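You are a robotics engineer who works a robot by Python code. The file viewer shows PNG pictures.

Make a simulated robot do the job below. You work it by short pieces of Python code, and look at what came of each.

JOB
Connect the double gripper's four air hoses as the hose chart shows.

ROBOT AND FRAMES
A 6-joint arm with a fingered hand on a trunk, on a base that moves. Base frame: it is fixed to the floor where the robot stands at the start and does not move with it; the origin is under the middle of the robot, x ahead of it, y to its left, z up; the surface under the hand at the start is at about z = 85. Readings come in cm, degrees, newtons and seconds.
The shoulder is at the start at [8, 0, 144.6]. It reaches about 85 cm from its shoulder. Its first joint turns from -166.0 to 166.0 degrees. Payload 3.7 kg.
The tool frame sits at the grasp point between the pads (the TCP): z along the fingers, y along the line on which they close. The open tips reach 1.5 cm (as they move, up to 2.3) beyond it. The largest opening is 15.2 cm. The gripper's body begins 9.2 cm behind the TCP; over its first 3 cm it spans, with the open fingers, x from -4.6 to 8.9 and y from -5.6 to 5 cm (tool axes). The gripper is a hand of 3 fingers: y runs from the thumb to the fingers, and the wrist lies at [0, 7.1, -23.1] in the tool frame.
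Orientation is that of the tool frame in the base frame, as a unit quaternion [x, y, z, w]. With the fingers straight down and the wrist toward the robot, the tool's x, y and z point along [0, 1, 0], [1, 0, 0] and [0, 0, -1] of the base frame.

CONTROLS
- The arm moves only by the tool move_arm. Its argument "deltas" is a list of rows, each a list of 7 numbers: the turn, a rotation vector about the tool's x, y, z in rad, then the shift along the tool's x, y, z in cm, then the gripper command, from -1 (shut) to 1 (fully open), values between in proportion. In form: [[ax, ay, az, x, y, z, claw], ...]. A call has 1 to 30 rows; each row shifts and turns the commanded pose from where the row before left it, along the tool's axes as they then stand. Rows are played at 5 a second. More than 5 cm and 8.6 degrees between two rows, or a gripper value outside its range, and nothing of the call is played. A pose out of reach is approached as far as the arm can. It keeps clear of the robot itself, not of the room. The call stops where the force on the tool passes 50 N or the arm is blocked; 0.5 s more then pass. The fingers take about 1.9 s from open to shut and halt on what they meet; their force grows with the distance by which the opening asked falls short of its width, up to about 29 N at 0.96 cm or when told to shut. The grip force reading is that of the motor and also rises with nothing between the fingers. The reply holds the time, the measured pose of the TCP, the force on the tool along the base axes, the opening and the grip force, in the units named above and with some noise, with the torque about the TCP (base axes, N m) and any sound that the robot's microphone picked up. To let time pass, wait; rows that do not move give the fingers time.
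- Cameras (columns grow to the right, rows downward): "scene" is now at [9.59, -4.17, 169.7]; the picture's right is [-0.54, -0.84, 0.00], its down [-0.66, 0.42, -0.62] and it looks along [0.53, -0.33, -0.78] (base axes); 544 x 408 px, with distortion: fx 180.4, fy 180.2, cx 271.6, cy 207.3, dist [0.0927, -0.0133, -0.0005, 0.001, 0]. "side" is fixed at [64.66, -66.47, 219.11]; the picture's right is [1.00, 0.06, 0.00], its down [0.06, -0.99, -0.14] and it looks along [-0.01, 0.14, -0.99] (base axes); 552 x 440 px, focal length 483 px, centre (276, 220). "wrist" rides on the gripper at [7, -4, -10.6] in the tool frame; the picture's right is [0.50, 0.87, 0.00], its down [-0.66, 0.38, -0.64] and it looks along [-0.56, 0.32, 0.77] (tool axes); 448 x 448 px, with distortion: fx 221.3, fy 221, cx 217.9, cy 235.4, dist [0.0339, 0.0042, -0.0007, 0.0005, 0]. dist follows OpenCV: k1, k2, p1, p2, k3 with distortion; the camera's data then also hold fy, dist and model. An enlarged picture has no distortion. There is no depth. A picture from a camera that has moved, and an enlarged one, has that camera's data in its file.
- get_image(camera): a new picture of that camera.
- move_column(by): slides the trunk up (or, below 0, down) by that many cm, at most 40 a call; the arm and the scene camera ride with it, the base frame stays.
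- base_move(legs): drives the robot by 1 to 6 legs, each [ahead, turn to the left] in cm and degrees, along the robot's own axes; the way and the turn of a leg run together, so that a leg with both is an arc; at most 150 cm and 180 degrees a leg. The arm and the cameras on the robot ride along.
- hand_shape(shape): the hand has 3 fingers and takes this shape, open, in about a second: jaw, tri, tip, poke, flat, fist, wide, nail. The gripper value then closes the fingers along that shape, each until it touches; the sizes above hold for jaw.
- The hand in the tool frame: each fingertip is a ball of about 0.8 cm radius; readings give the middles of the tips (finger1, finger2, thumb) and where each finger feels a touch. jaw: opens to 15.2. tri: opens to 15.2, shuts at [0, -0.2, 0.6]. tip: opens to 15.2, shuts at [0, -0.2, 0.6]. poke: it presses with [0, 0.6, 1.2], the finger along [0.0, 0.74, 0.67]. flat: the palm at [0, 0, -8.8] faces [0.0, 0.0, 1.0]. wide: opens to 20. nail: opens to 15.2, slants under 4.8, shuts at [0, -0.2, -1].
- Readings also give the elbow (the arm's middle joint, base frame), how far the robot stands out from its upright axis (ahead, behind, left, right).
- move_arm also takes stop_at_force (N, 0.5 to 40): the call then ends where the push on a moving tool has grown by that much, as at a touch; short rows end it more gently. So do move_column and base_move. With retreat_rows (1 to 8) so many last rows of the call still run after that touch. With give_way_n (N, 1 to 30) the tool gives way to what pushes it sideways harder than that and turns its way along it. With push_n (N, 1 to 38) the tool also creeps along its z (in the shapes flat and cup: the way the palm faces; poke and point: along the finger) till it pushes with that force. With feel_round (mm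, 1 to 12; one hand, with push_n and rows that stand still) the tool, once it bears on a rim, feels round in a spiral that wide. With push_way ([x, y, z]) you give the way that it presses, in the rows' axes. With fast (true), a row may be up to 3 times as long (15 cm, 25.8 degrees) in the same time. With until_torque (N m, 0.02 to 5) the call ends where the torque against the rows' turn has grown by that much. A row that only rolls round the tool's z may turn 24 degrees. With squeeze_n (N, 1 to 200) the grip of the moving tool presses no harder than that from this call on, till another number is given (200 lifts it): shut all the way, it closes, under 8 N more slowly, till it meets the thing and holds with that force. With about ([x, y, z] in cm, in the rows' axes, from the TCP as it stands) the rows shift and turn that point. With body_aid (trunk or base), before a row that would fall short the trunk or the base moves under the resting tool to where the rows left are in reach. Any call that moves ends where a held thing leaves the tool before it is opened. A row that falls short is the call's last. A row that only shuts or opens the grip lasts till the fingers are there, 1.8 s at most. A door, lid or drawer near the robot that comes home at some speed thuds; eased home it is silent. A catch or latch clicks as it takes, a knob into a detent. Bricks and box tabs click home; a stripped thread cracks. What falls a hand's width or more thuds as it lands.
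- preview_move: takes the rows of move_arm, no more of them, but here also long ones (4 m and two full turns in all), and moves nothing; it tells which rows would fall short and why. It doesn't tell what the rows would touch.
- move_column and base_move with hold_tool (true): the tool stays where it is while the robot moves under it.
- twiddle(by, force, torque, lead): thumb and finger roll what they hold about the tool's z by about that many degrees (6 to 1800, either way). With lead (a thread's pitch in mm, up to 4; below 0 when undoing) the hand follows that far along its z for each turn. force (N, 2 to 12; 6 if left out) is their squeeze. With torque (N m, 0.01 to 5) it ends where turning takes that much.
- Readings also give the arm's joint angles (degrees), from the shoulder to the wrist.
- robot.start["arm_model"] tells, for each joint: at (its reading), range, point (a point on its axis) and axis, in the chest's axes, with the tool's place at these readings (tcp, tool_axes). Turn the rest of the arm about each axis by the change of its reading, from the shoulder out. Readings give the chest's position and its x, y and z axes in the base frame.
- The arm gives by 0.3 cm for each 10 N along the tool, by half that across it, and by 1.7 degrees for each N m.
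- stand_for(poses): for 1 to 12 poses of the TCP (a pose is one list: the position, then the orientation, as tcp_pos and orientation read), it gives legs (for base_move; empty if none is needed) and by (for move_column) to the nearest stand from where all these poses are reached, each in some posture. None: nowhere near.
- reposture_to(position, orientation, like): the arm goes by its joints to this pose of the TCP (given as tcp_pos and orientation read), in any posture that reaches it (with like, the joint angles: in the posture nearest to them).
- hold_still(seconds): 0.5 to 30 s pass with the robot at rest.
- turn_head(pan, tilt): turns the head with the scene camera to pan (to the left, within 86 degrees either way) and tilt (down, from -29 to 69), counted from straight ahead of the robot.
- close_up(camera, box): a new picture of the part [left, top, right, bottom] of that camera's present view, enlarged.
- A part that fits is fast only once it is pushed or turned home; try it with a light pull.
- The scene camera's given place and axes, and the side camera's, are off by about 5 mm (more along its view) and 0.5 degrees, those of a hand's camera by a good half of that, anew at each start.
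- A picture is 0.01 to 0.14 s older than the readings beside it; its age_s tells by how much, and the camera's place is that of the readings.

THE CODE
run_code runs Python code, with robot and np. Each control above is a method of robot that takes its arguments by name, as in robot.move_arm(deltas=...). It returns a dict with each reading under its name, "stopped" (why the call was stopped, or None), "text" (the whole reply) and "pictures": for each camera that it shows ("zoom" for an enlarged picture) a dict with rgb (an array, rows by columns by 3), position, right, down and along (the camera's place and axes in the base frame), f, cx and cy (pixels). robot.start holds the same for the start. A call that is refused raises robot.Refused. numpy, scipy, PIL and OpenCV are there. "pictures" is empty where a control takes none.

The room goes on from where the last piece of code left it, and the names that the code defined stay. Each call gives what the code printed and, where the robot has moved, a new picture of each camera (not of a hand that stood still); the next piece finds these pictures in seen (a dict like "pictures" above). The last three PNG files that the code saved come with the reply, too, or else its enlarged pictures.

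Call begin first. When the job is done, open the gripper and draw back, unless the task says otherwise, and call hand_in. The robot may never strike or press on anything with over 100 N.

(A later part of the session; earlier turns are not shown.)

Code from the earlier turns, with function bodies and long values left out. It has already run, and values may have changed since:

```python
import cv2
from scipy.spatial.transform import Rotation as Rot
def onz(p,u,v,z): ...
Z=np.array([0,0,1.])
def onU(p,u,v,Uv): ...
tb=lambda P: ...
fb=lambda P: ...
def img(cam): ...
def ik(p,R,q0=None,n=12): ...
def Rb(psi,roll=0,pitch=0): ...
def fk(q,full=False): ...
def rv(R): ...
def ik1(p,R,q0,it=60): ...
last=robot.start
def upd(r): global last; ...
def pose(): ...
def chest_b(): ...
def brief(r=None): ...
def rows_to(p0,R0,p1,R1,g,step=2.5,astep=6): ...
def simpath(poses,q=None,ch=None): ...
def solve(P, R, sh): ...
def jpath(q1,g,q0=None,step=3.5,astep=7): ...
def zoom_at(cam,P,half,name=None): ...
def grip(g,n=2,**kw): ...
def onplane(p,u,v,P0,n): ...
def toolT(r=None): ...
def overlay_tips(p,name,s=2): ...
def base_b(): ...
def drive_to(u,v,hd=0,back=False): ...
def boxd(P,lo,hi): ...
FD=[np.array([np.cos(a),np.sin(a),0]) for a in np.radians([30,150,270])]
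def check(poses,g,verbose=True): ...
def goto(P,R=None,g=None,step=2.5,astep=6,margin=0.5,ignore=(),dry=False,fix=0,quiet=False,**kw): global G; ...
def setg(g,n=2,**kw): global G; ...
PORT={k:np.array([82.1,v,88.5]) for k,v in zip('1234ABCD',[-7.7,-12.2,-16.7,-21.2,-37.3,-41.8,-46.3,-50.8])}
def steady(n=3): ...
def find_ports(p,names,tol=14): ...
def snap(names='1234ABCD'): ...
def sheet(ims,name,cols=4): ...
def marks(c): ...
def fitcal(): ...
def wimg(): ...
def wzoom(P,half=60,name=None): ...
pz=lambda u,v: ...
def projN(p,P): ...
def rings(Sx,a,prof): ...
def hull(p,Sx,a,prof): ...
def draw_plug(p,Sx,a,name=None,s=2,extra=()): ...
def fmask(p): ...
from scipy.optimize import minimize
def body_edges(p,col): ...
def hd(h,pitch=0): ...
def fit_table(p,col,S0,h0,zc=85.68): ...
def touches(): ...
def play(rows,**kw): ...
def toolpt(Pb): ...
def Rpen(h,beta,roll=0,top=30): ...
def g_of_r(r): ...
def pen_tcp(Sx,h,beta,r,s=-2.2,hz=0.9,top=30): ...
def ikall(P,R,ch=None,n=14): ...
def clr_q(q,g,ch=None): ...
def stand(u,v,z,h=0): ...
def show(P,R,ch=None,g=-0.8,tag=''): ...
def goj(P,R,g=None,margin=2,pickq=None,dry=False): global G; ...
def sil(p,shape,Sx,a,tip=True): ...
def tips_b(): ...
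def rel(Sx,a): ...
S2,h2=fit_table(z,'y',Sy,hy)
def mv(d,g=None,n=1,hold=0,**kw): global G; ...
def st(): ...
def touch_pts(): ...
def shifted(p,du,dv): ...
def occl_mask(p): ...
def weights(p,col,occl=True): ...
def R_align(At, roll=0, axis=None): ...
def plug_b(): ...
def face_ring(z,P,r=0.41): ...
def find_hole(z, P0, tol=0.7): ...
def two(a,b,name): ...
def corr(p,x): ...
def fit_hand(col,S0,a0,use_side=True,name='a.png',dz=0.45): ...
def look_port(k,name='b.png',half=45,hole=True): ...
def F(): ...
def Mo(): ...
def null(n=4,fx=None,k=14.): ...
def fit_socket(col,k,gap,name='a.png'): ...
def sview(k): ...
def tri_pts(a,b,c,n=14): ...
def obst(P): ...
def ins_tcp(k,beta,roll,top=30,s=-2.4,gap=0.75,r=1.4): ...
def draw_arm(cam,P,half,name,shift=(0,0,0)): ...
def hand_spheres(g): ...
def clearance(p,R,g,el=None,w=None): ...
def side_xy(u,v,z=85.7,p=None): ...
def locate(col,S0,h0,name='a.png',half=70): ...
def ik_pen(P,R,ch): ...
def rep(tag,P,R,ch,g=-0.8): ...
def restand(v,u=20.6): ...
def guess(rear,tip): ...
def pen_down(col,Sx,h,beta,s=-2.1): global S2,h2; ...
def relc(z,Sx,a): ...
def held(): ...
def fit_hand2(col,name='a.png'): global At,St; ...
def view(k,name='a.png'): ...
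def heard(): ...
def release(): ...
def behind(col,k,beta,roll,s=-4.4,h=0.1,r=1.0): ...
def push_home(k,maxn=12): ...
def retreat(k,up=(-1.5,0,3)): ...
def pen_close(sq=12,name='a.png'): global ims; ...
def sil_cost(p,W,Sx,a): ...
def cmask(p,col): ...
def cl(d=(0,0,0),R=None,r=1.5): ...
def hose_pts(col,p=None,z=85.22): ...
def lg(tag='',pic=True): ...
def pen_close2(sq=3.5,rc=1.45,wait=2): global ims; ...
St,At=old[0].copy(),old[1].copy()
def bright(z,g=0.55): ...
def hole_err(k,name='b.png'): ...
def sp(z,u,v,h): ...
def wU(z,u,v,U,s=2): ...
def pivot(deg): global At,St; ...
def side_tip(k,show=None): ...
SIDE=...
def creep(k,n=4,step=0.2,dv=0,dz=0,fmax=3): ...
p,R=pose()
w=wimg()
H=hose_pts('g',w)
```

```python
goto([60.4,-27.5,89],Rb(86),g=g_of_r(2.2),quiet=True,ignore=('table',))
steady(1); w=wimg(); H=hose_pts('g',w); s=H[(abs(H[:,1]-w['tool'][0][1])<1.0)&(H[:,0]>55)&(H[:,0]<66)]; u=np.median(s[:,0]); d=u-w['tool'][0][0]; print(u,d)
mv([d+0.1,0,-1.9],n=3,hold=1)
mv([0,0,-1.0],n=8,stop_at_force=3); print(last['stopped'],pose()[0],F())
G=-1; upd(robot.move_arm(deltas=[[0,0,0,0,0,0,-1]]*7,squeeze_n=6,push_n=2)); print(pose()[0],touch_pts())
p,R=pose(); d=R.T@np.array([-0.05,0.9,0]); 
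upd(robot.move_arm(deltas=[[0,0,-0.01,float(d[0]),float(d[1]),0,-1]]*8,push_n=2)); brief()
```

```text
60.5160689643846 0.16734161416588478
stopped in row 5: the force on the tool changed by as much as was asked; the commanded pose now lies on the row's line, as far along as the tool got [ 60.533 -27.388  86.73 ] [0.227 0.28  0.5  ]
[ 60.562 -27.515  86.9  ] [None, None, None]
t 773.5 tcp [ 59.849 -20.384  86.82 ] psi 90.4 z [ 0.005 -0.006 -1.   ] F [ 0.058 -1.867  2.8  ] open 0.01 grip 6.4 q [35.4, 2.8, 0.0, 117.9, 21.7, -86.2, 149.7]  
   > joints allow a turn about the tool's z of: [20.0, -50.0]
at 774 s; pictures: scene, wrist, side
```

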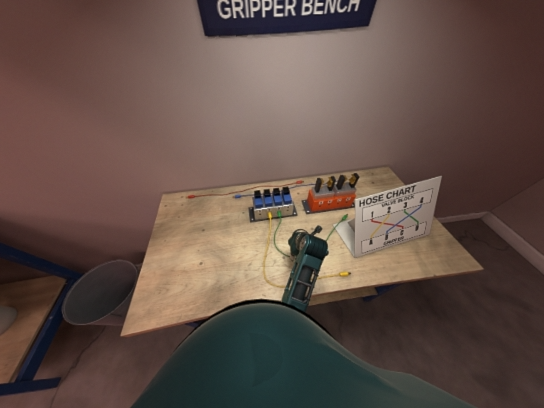

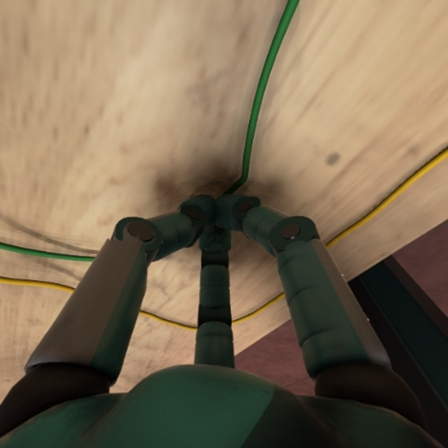

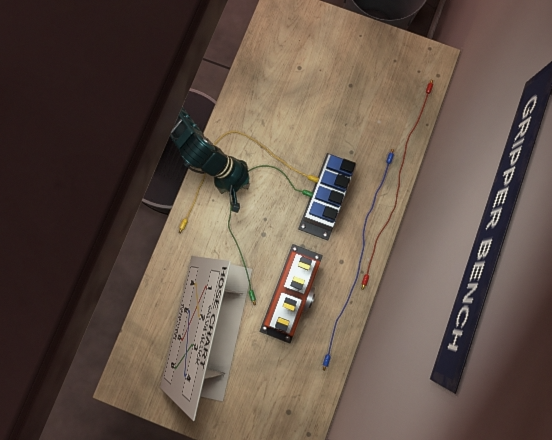

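```python
p,R=pose(); goto(p+[-1,13,0],Rb(103),dry=True)
rows=rows_to(p,R,p+[-1,13,0],Rb(103),-1,0.9,2)[0]
upd(robot.move_arm(deltas=rows,push_n=2)); brief()
p,R=pose(); goto(p+[2.5,-1,3.5],quiet=True,ignore=('table',)); steady(3)
zoom_at('side',[66,-28,86],80,'c.png');
```

```text
check: ikerr 0.00 qend [ 14.  -6.   0. 128.  17. -85. 157.] {'table': (0.4, 4)}
t 777.0 tcp [58.769 -7.398 86.93 ] psi 102.9 z [-0.002  0.001 -1.   ] F [ 0.136 -1.11   2.1  ] open 0.01 grip 5.7 q [13.7, -6.0, 0.0, 127.7, 16.6, -85.1, 157.7]  
   > joints allow a turn about the tool's z of: [10.0, -60.0]
at 780 s; pictures: scene, wrist, side, c.png
```

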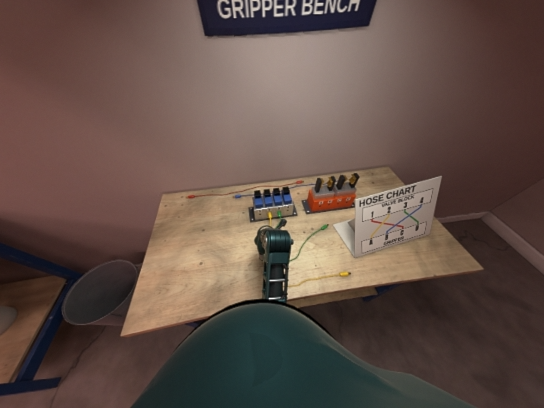

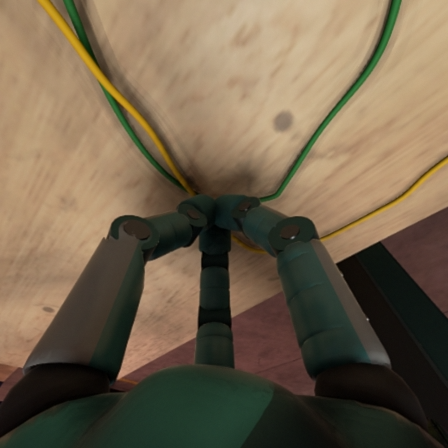

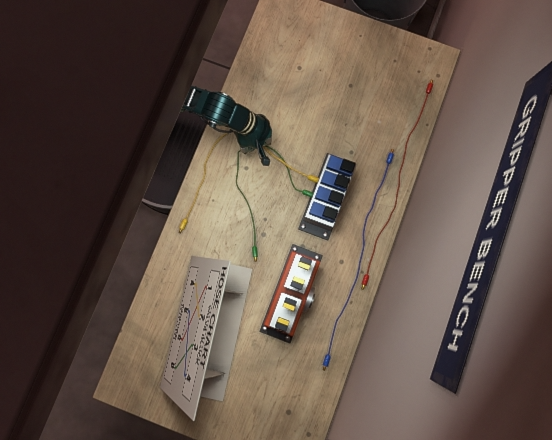

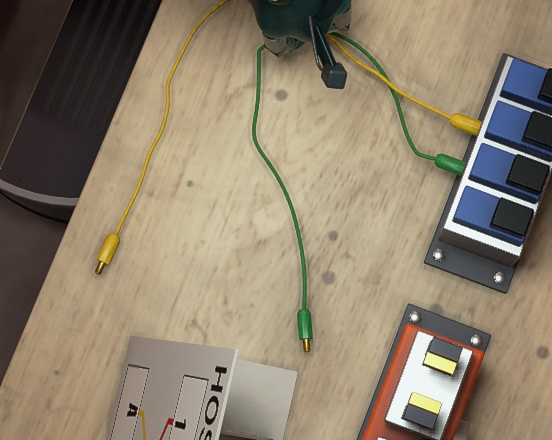

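```python
p,R=pose(); goto([67,-12,97],Rb(108),quiet=True,ignore=('table',))
Sx,h=guess((254.5,247.5),(255.5,261))
Ph=pen_tcp(Sx,h,51,1.9,-2.3)+[0,0,7]
goj(Ph,Rpen(h,51),g=g_of_r(2.9))
Sx,h=locate('g',Sx,h,'a.png')
```

```text
guess [ 72.513 -37.513  85.68 ] -64.79799726974463
  goj [ 37.  23.   0.  99.  23. -91.  83.] {'table': (6.8, 4), 'valve': (7.2, 9), 'grip': (6.7, 15), 'chart': (7.2, 2), 'plugs': (6.9, 9)}
t 785.7 tcp [ 71.322 -35.696  94.   ] psi 151.7 z [ 0.261 -0.571 -0.779] F [ 0.03  -0.095  0.   ] open 4.23 grip 0.1 q [37.2, 22.7, 0.0, 99.4, 22.2, -91.9, 82.9]  
   > joints allow a turn about the tool's z of: [80.0, -40.0]
plug shoulder [ 72.34  -37.409  85.68 ] heading -52.1 fill 0.12
at 786 s; pictures: scene, wrist, side, a.png
```

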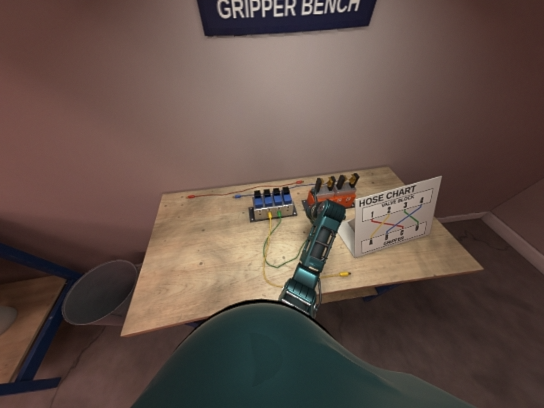

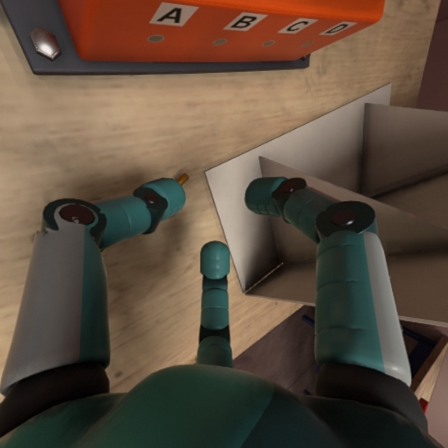

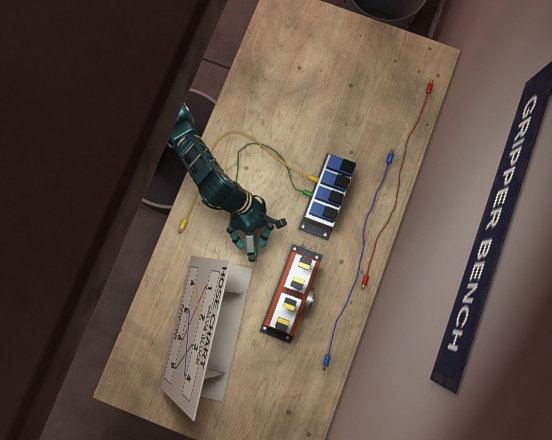

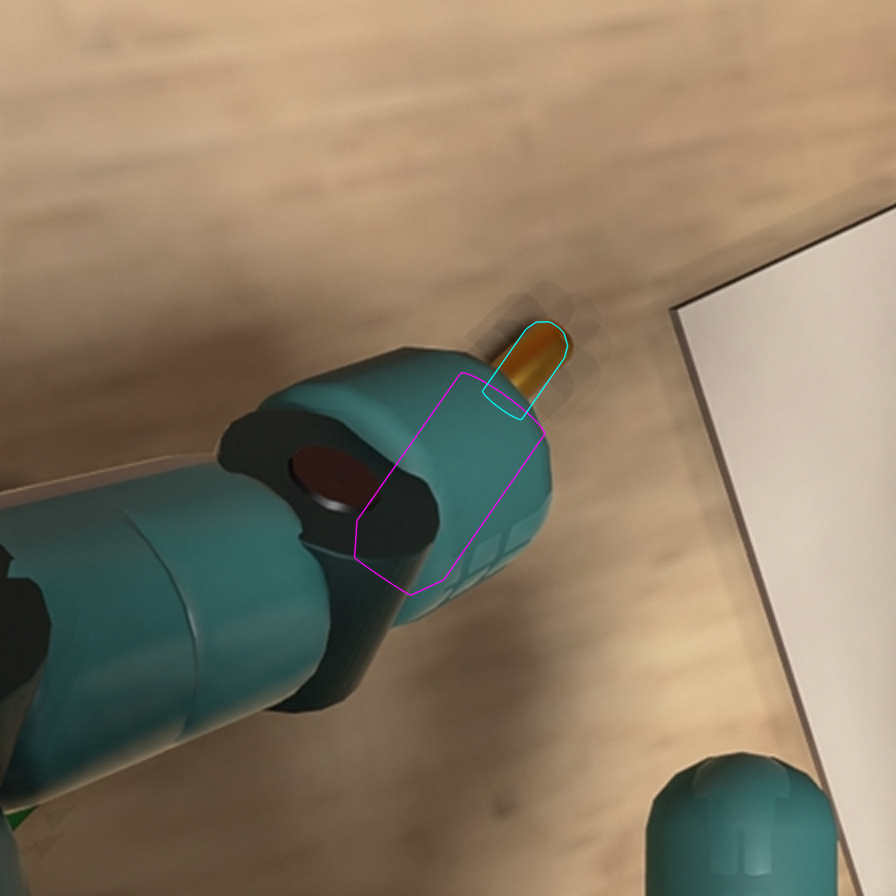

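```python
pen_down('g',np.array([72.25,-37.4,85.68]),-63,51,s=-2.3); pen_close2(wait=1)
b=np.radians(50); At=np.cos(b)*Z+np.sin(b)*FD[0]; p,R=pose(); St=R.T@(S2+[0,0,1.25]-p)
St,At=fit_hand('g',*plug_b(),use_side=False,dz=0.3,name='b.png'); print('beta',np.degrees(np.arccos(At[2])))
```

```text
plug shoulder [ 72.327 -37.29   85.68 ] heading -63.8 fill 0.56
plug shoulder [ 72.447 -37.324  85.68 ] heading -64.0 fill 0.61
stopped
plug shoulder [ 72.537 -37.246  85.68 ] heading -63.7 fill 1.02
tips rel [[0.09, 0.02, 2.53], [-2.6, -2.08, 0.4], [-2.58, 2.05, 0.3]] [None, None, [-0.51, -2.52, 1.47]] [-0.168  0.136  1.12 ]
down r [1.96 1.99 1.92] z [0.67 0.56 0.52] open 2.24 grip 0.0 F [-0.5  0.2  2.2] [None, None, [-0.46, -2.03, 1.63]] sep 0.00 tipsep 3.38
[[-0.14, 0.23, 2.14], [-2.52, -1.53, 0.37], [-2.5, 1.85, 0.42]]
shut r [1.23 1.6  1.42] z [0.4  0.58 0.65] open 1.53 grip 3.7 F [0.5 1.2 3.4] [None, [-1.15, 0.32, 0.58], [-0.38, -1.19, 1.01]] sep 1.75 tipsep 2.62
up r [1.23 1.6  1.49] z [0.4  0.58 0.57] open 1.51 grip 2.8 F [-0.2  0.  -0.6] [None, [-1.12, 0.27, 0.66], [-0.41, -0.97, 0.64]] sep 1.43 tipsep 2.62
 r [1.23 1.6  1.49] z [0.4  0.58 0.57] open 1.51 grip 3.1 F [-0.1  0.1 -0.1] [None, [-1.15, 0.29, 0.7], [-0.4, -0.93, 0.64]] sep 1.43 tipsep 2.62
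in hand: S [ 72.466 -37.185  86.809] heading -66.0 pitch 0.5 tool S [0.665 0.688 2.08 ] a [0.663 0.422 0.619] shift [0.375 0.128]
   tips rel [[-0.81, 0.3, 1.51], [-2.28, -1.17, 0.08], [-2.33, 1.45, 0.13]]
beta 51.77207995296068
at 802 s; pictures: scene, wrist, side, a.png, b.png
```

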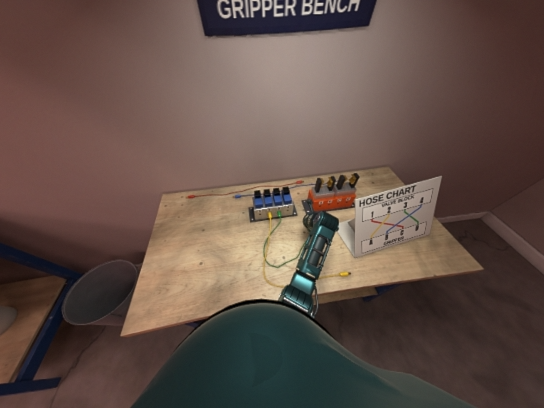

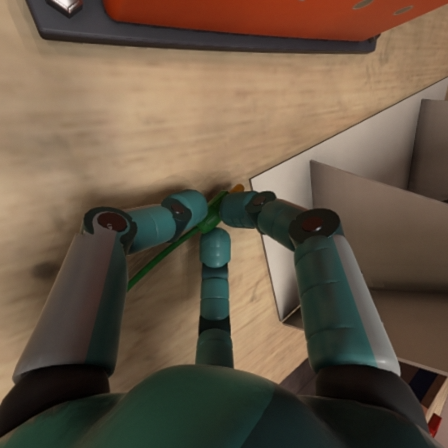

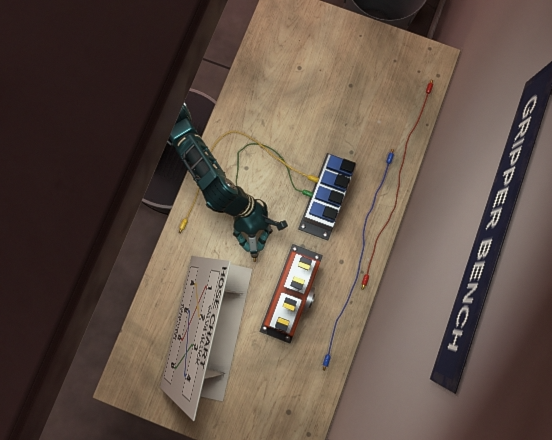

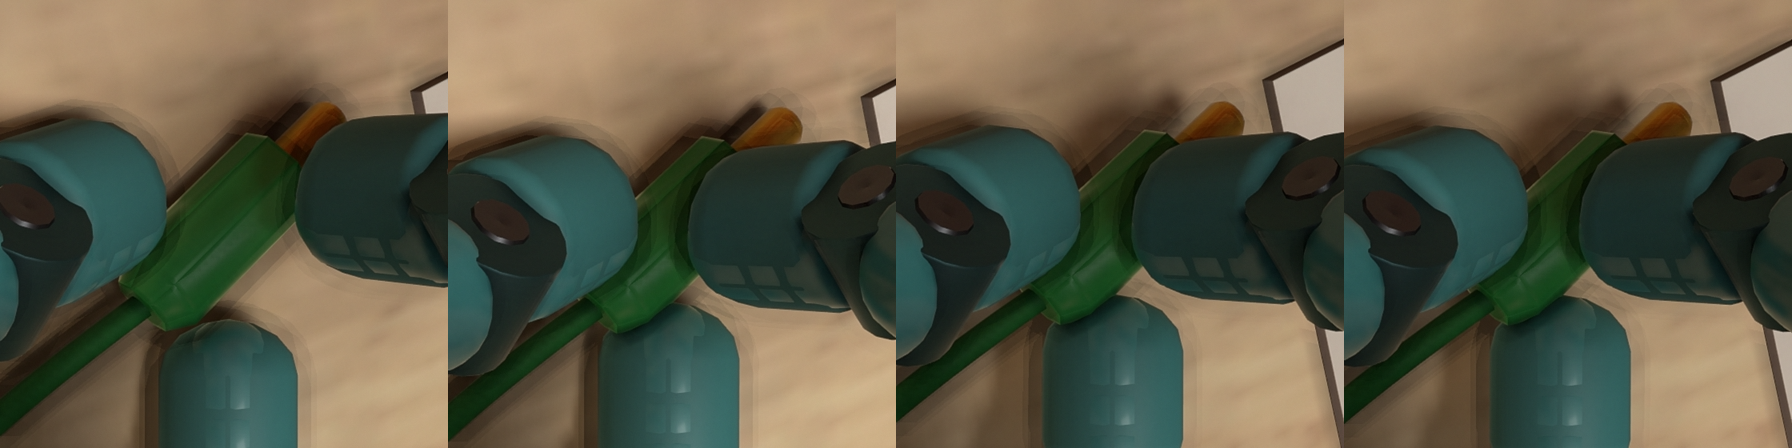

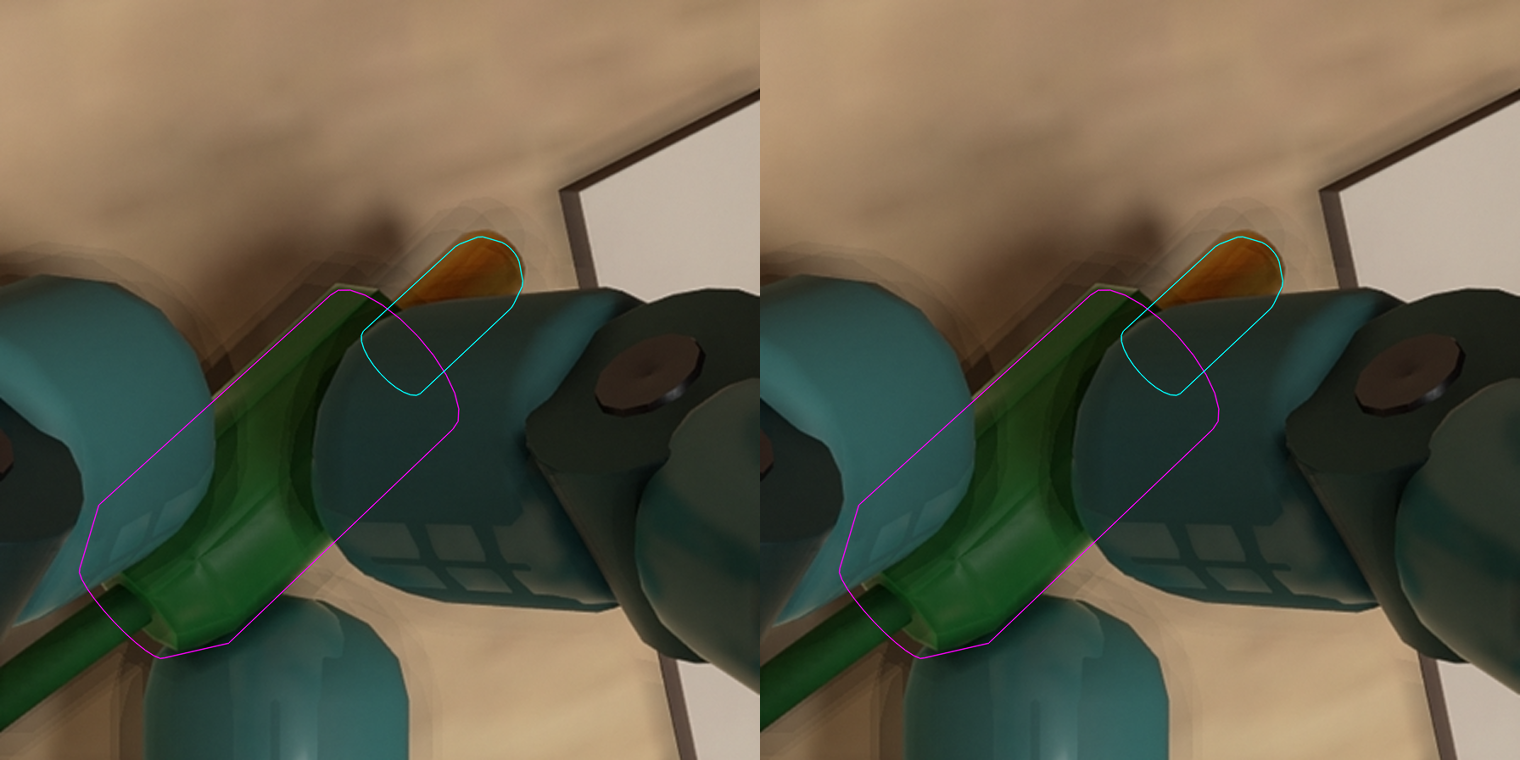

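```python
ims=[]
Rt=R_align(At,0,hd(0,-8)); a=hd(0,-8)
goto(np.array([76,-35,87.2])-Rt@St,Rt,ignore=('table',),step=1,astep=5,quiet=True); lg(pic=False)
goto(np.array([80.3,-35,85.65])-1.41*a-Rt@St,Rt,ignore=('table','grip'),step=0.5,stop_at_force=2); lg()
for i in range(7):
    mv([0.17,0,0],n=2,hold=3); lg(pose()[0].round(2))
    if sum(t is not None for t in touch_pts())<2: break
sheet(ims,'a.png',4)
```

```text
Traceback (most recent call last):
  File "code141", line 3, in <module>
    goto(np.array([76,-35,87.2])-Rt@St,Rt,ignore=('table',),step=1,astep=5,quiet=True); lg(pic=False)
    ~~~~^^^^^^^^^^^^^^^^^^^^^^^^^^^^^^^^^^^^^^^^^^^^^^^^^^^^^^^^^^^^^^^^^^^^^^^^^^^^^^
  File "code19", line 44, in goto
    if bad: raise RuntimeError('clearance %s'%bad)
            ^^^^^^^^^^^^^^^^^^^^^^^^^^^^^^^^^^^^^^
RuntimeError: clearance [('chart', (-2.120724872870246, 16))]
at 802 s; pictures: none, as the robot has not moved
```

```python
ims=[]
goto(np.array([75,-26,87.2])-Rt@St,Rt,ignore=('table',),step=1,astep=5); lg(pic=False); held()
goto(np.array([80.3,-26,85.65])-1.41*a-Rt@St,Rt,ignore=('table','valve'),step=0.5,stop_at_force=2); lg()
for i in range(7):
    mv([0.17,0,0],n=2,hold=3); lg(pose()[0].round(2))
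    if sum(t is not None for t in touch_pts())<2: break
sheet(ims,'a.png',4)
```

```text
check: ikerr 3.24 qend [  40.   32.    0.   74.   37. -115.   25.] {'table': (1.2, 8), 'chart': (4.3, 14)}
Traceback (most recent call last):
  File "code142", line 2, in <module>
    goto(np.array([75,-26,87.2])-Rt@St,Rt,ignore=('table',),step=1,astep=5); lg(pic=False); held()
    ~~~~^^^^^^^^^^^^^^^^^^^^^^^^^^^^^^^^^^^^^^^^^^^^^^^^^^^^^^^^^^^^^^^^^^^
  File "code19", line 42, in goto
    if e>0.6: raise RuntimeError('reach %.2f'%e)
              ^^^^^^^^^^^^^^^^^^^^^^^^^^^^^^^^^^
RuntimeError: reach 3.24
at 802 s; pictures: none, as the robot has not moved
```

```python
for V in (-26,-33):
  for hh in (-8,-15):
    for pt in (-3,-6):
      Rt=R_align(At,3,hd(hh,pt)); rep((V,hh,pt),np.array([80.9,V,85.7])-1.41*hd(hh,pt)-Rt@St,Rt,chest_b(),g=g_of_r(1.4))
```

```text
(-26, -8, -3) (array([  35.,   30.,    0.,   72.,   36., -106.,   29.]), {'table': (0.2, 8)})
   (-26, -8, -6) (array([  35.,   33.,    0.,   69.,   35., -108.,   31.]), {'table': (0.4, 8)})
   (-26, -15, -3) (array([  34.,   28.,    0.,   76.,   36., -103.,   37.]), {'table': (0.2, 8)})
   (-26, -15, -6) (array([  33.,   30.,    0.,   74.,   36., -105.,   39.]), {'table': (0.4, 8)})
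   (-33, -8, -3) (array([  42.,   40.,    0.,   54.,   35., -103.,   19.]), {'table': (0.2, 8), 'chart': (-0.2, 14)})
   (-33, -8, -6) (array([  41.,   42.,    0.,   51.,   33., -104.,   20.]), {'table': (0.4, 8), 'chart': (-0.6, 14)})
   (-33, -15, -3) (array([  41.,   36.,    0.,   61.,   36., -101.,   28.]), {'table': (0.2, 8), 'chart': (1.6, 14)})
   (-33, -15, -6) (array([  40.,   39.,    0.,   57.,   35., -102.,   29.]), {'table': (0.4, 8), 'chart': (1.1, 14)})
at 802 s; pictures: none, as the robot has not moved
```

```python
ims=[]; a=hd(-8,-5); Rt=R_align(At,3,a)
goto(np.array([78.3,-26,86.5])-Rt@St,Rt,ignore=('table',),step=1,astep=5,quiet=True); lg(pic=False); held()
goto(np.array([80.3,-26,85.65])-1.41*a-Rt@St,Rt,ignore=('table','valve'),step=0.4,stop_at_force=2,quiet=True); lg()
for i in range(7):
    mv([0.17,0,0],n=2,hold=3); lg(pose()[0].round(2))
    if sum(t is not None for t in touch_pts())<2: break
sheet(ims,'a.png',4)
```

```text
r [1.23 1.6  1.39] z [0.4  0.58 0.65] open 1.56 grip 3.3 F [-0.4 -0.3  0.6] [None, [-1.15, 0.31, 0.6], [-0.39, -0.87, 0.68]] sep 1.41 tipsep 2.56
   held 3.3 1.56
 r [1.23 1.6  1.39] z [0.4  0.58 0.65] open 1.52 grip 3.1 F [-0.9  0.8  0.2] [None, [-1.06, 0.27, 0.66], [-0.44, -0.92, 0.67]] sep 1.34 tipsep 2.56
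[ 77.33 -25.39  87.08] r [1.23 1.6  1.39] z [0.4  0.58 0.65] open 1.53 grip 3.2 F [-0.3 -0.4  0.3] [None, [-1.11, 0.29, 0.57], [-0.42, -0.94, 0.74]] sep 1.42 tipsep 2.56
[ 77.44 -25.37  87.02] r [1.23 1.6  1.47] z [0.4  0.58 0.55] open 1.45 grip 2.7 F [ 0.2 -0.1 -0.1] [None, [-1.11, 0.28, 0.67], [-0.4, -0.93, 0.69]] sep 1.40 tipsep 2.62
[ 77.48 -25.31  87.11] r [1.23 1.6  1.47] z [0.4  0.58 0.55] open 1.46 grip 2.9 F [-0.6  0.1  0.2] [None, [-1.1, 0.28, 0.66], [-0.41, -0.89, 0.69]] sep 1.36 tipsep 2.62
[ 77.63 -25.22  87.16] r [1.23 1.6  1.43] z [0.4  0.58 0.57] open 1.48 grip 3.4 F [-2.4  0.5  0.4] [None, [-1.13, 0.35, 0.57], [-0.41, -0.89, 0.68]] sep 1.44 tipsep 2.58
[ 77.95 -25.42  87.06] r [1.23 1.6  1.43] z [0.4  0.58 0.57] open 1.55 grip 3.5 F [-2.9  0.2  0.4] [None, [-1.12, 0.29, 0.56], [-0.39, -0.88, 0.7]] sep 1.39 tipsep 2.58
[ 78.12 -25.39  87.2 ] r [1.23 1.6  1.43] z [0.4  0.58 0.57] open 1.5 grip 3.2 F [-2.7  0.3  0.8] [None, [-1.12, 0.2, 0.68], [-0.57, -0.96, 0.77]] sep 1.29 tipsep 2.58
[ 78.1  -25.45  87.04] r [1.23 1.6  1.43] z [0.4  0.58 0.57] open 1.45 grip 3.3 F [-2.4  0.3  1.1] [None, [-1.12, 0.24, 0.66], [-0.54, -1.1, 0.9]] sep 1.48 tipsep 2.58
at 816 s; pictures: scene, wrist, side, a.png
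```

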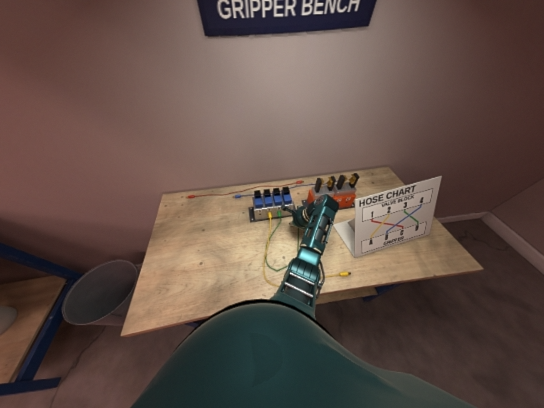

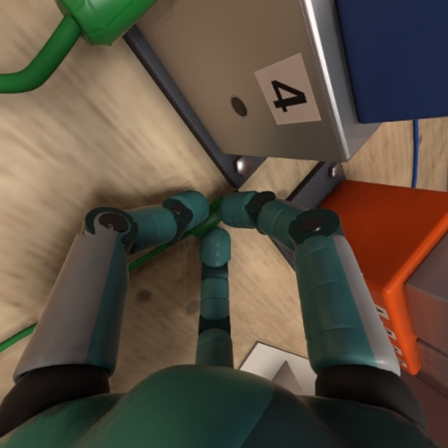

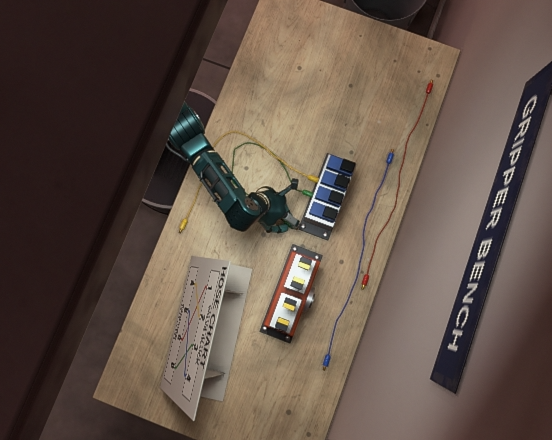

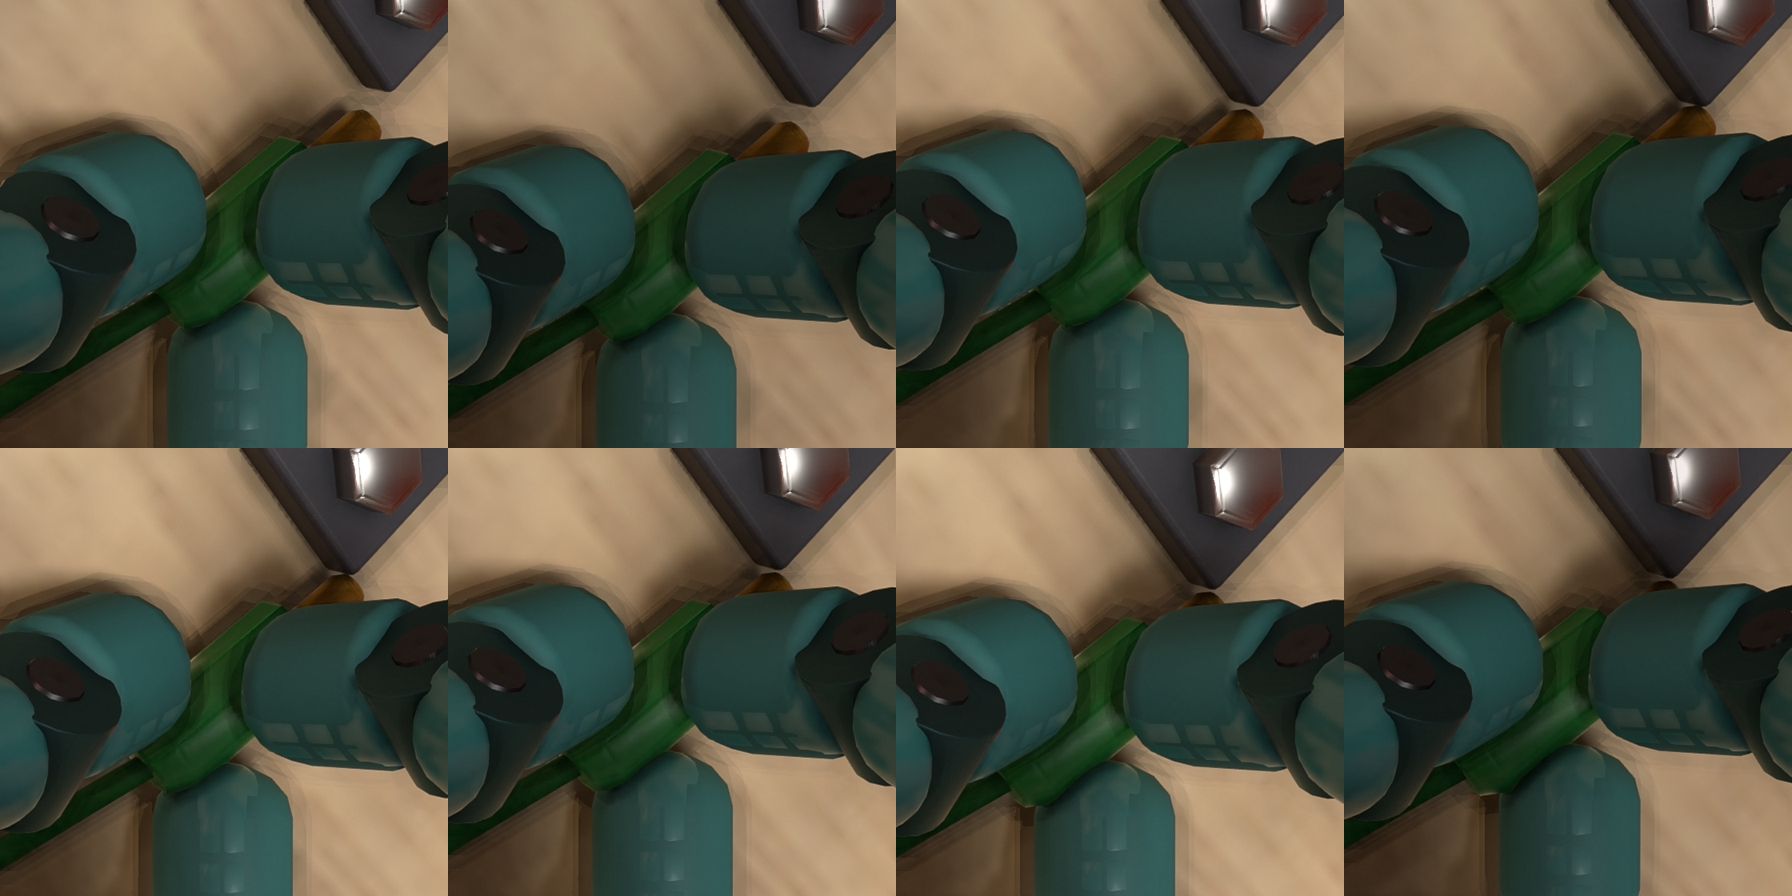

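```python
mv([-1.0,0,0.6],n=3,hold=1); 
a=hd(-25,0); Rt=Rpen(-25,52)
goto(np.array([75.5,-31,86.3])-Rt@St,Rt,ignore=('table',),step=1,astep=5,quiet=True); lg(pic=False)
mv([0,0,-1.0],n=8,stop_at_force=2); print(last['stopped'])
mv([0,0,0],g_of_r(2.4),hold=3); mv([0,0,2],n=2,hold=1)
Sx,h=locate('g',np.array([75.0,-30.8,85.68]),-25)
pen_down('g',Sx,h,49,s=-2.25); pen_close2(wait=1)
b=np.radians(49); At=np.cos(b)*Z+np.sin(b)*FD[0]; p,R=pose(); St=R.T@(S2+[0,0,1.25]-p)
St,At=fit_hand('g',*plug_b(),use_side=False,dz=0.3,name='b.png'); print('beta',np.degrees(np.arccos(At[2])))
```

```text
r [1.23 1.43 1.32] z [0.4  0.62 0.63] open 1.37 grip 2.4 F [1.4 0.  1.4] [None, [-1.01, 0.15, 0.73], [-0.54, -0.88, 0.77]] sep 1.13 tipsep 2.36
stopped in row 3: the force on the tool changed by as much as was asked; the commanded pose now lies on the row's line, as far along as the tool got
plug shoulder [ 74.971 -31.129  85.68 ] heading -31.7 fill 0.60
plug shoulder [ 74.898 -31.082  85.68 ] heading -32.2 fill 0.78
plug shoulder [ 74.809 -31.097  85.68 ] heading -32.2 fill 0.80
stopped
plug shoulder [ 74.923 -31.105  85.68 ] heading -32.0 fill 1.00
tips rel [[0.15, -0.06, 2.67], [-2.44, -2.03, 0.37], [-2.46, 1.95, 0.32]] [None, None, [-0.55, -2.5, 1.7]] [-0.069  0.356  1.6  ]
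down r [1.92 1.95 1.89] z [0.7  0.56 0.62] open 2.32 grip 0.1 F [-0.5 -0.6  1. ] [None, None, [-0.54, -2.21, 1.43]] sep 0.00 tipsep 3.35
[[-0.28, -0.03, 2.12], [-2.53, -1.76, 0.37], [-2.51, 1.59, 0.31]]
shut r [1.05 1.57 1.45] z [0.41 0.62 0.65] open 1.47 grip 4.1 F [0.4 1.  2.6] [None, [-1.12, 0.15, 0.61], [-0.37, -1.2, 1.04]] sep 1.60 tipsep 2.58
up r [0.91 1.57 1.45] z [0.35 0.62 0.65] open 1.47 grip 2.6 F [0.3 0.3 0.1] [None, [-1.13, 0.23, 0.75], [-0.4, -1.03, 0.67]] sep 1.46 tipsep 2.58
 r [0.91 1.57 1.45] z [0.35 0.62 0.65] open 1.47 grip 2.8 F [-0.1 -0.  -0.2] [None, [-1.15, 0.15, 0.67], [-0.48, -0.96, 0.77]] sep 1.30 tipsep 2.58
in hand: S [ 74.782 -31.256  86.86 ] heading -31.4 pitch -0.6 tool S [0.635 0.545 2.241] a [0.657 0.362 0.661] shift [0.242 0.323]
   tips rel [[-1.18, 0.18, 1.48], [-2.31, -1.16, 0.14], [-2.22, 1.42, 0.14]]
beta 48.63348874769237
at 839 s; pictures: scene, wrist, side, a.png, b.png
```

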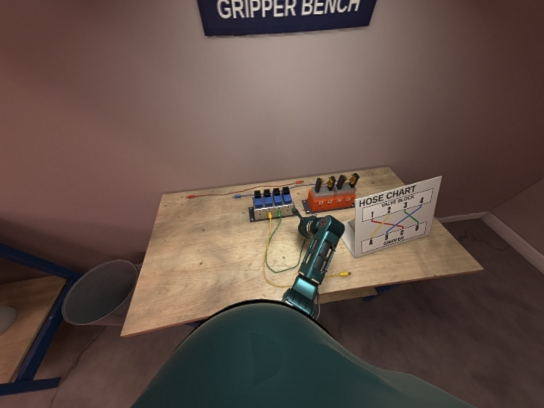

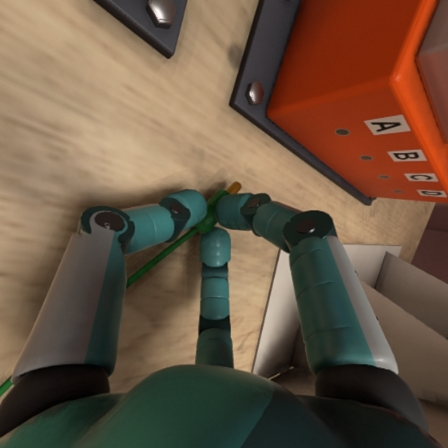

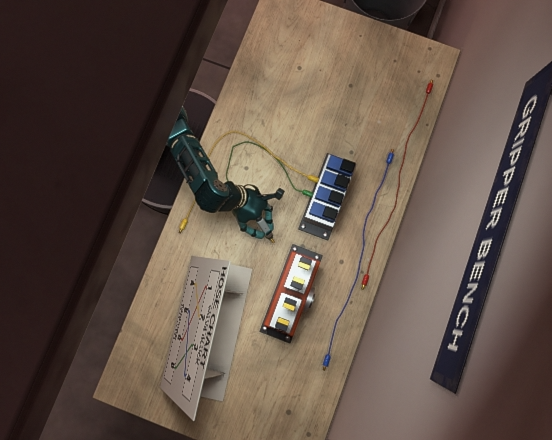

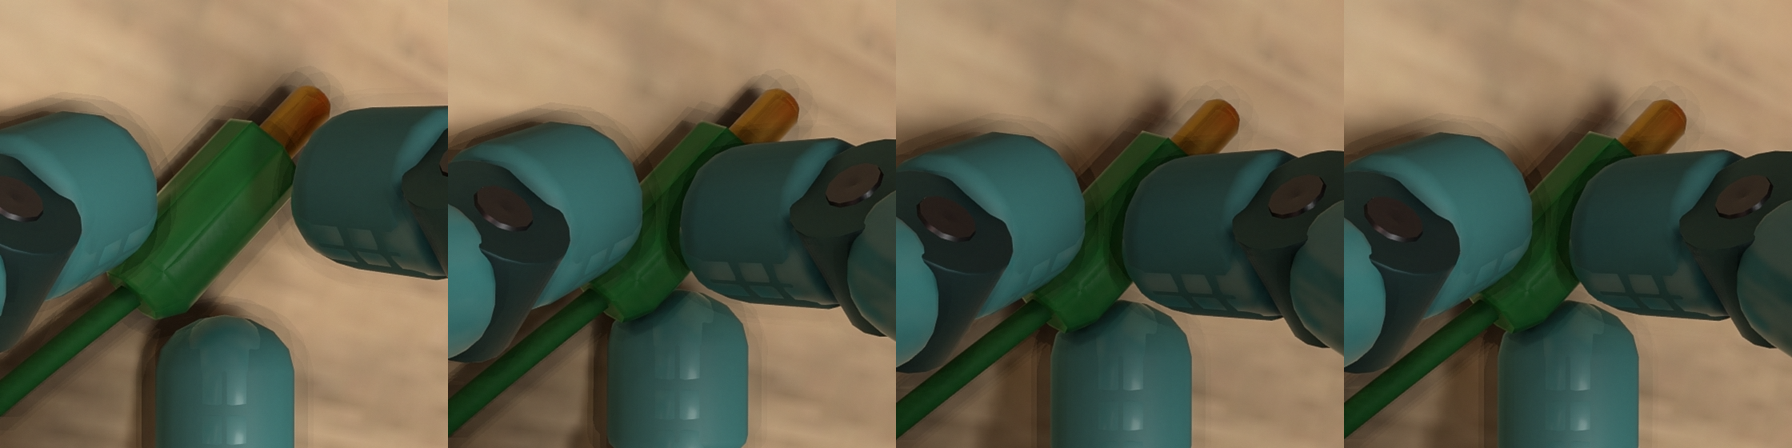

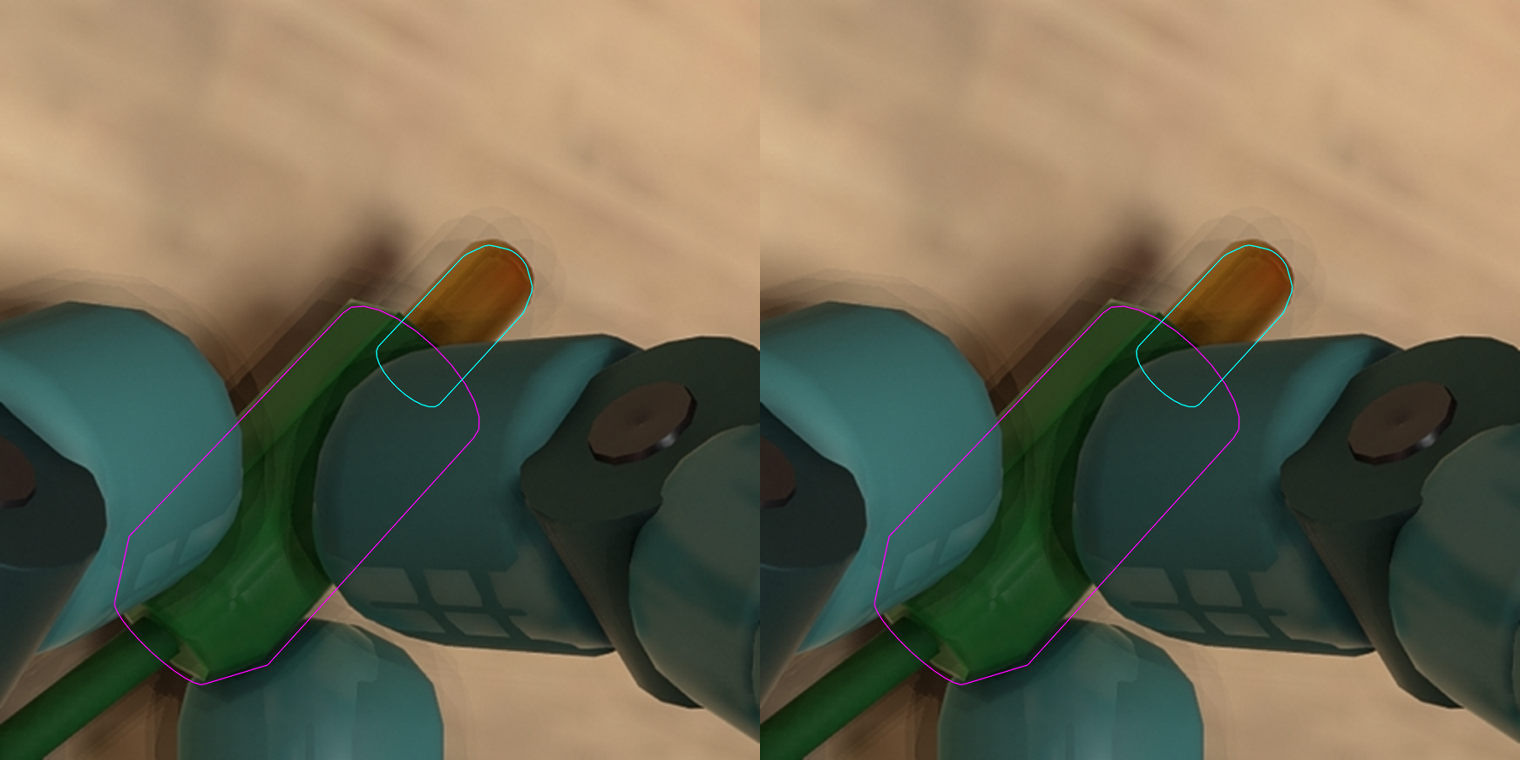

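```python
def side_plug(k,col,h0=0,name=None):
    z=zoom_at('side',PORT[k]-[1.5,0,0],16); W=weights(z,col); f0=np.array([*SIDE[k],90.13])
    Sb,_=plug_b(); g0=Sb-PORT[k]+f0; g0[2]=90.13; best=None
    for dv in (0,-0.3,0.3):
        f=lambda x: sil_cost(z,W,np.array([x[0],x[1],90.13]),hd(x[2]*30)); x0=np.r_[g0[0],g0[1]+dv,h0/30]
        o=minimize(f,x0,method='Nelder-Mead',options=dict(initial_simplex=np.vstack([x0,x0+np.diag([.3,.3,.15])]),xatol=0.003,fatol=0.5))
        if best is None or o.fun<best.fun: best=o
    x=best.x; Sx=np.array([x[0],x[1],90.13]); a=hd(x[2]*30); e=f0-(Sx+1.41*a)
    print('   side fit: heading %.1f gap %.2f dV tip %.2f dV pinch %.2f'%(x[2]*30,e[0],e[1],(f0-(Sx-2.2*a))[1])); return x[2]*30,e,draw_plug(z,Sx,a,s=2)
def align_view(k,col,name='b.png'):
    hh,e,im2=side_plug(k,col)
    P=PORT[k].copy(); z=wzoom(P-[1.3,0,0],45); H,sc=find_hole(z,P,0.9); p,R=z['tool']; Sx,a=p+R@St,R@At
    im=draw_plug(bright(z),Sx,a,s=2); cv2.polylines(im,[np.round((face_ring(z,H)*2+.5)*16).astype(np.int32)],True,(0,255,0),1,cv2.LINE_AA,4)
    two(im,im2,name); d=H-(Sx+1.41*a); r=H-tb(z['position']); r/=r[0]; dc=d+(e[0]-d[0])*r
    print('   wrist: hole-tip',d,'at side gap',dc,'heading %.1f pitch %.1f'%(np.degrees(np.arctan2(a[1],a[0])),np.degrees(np.arcsin(a[2]))),'score %.1f'%sc); return hh,e,dc
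ims=[]
Ri=R_align(At,61,hd(1))
p,R=pose(); goto(p+[0,0,2.5],quiet=True,ignore=('table',),step=1)
goto(np.array([77.5,-35.5,90.6])-Ri@St,Ri,ignore=('table',),step=1.3,astep=5,quiet=True); lg(pic=False); held()
goto(np.array([79.0,-43,90.25])-Ri@St,Ri,ignore=('table',),step=1.2,quiet=True); held()
goto(np.array([79.1,-49.6,90.25])-Ri@St,Ri,ignore=('table',),step=0.8,stop_at_force=4); lg(pic=False); held()
NOTIP=True; align_view('D','g')
```

```text
r [0.91 1.57 1.45] z [0.35 0.62 0.65] open 1.47 grip 2.9 F [ 0.5 -0.2  0. ] [None, [-1.12, 0.17, 0.72], [-0.41, -1.05, 0.62]] sep 1.42 tipsep 2.58
   held 2.9 1.47
   held 3.5 1.47
  check: ikerr 0.00 qend [ 41.  31.   0.  64.  -9. -66.  -1.] {'table': (1.7, 10), 'grip': (2.2, 1), 'chart': (1.4, 13), 'rib': (1.4, 6)}
t 848.4 tcp [ 76.799 -48.642  90.63 ] psi -130.9 z [ 0.672 -0.658 -0.34 ] F [ 0.734  0.333 -0.6  ] open 1.49 grip 2.8 q [41.4, 30.7, 0.0, 65.1, -9.0, -65.9, -1.1]  
   > touch: [-, [-1.09, 0.2, 0.74], [-0.37, -1.0, 0.6]]
   > joints allow a turn about the tool's z of: [170.0, -150.0]
 r [0.91 1.57 1.45] z [0.35 0.62 0.65] open 1.49 grip 2.8 F [ 0.7  0.3 -0.6] [None, [-1.09, 0.2, 0.74], [-0.37, -1.0, 0.6]] sep 1.41 tipsep 2.58
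   held 2.8 1.49
   side fit: heading -5.0 gap 1.07 dV tip 0.06 dV pinch -0.25
   wrist: hole-tip [ 1.018 -0.102 -0.109] at side gap [ 1.073 -0.19  -0.105] heading 0.7 pitch 0.1 score 1.6
at 848 s; pictures: scene, wrist, side, b.png
```

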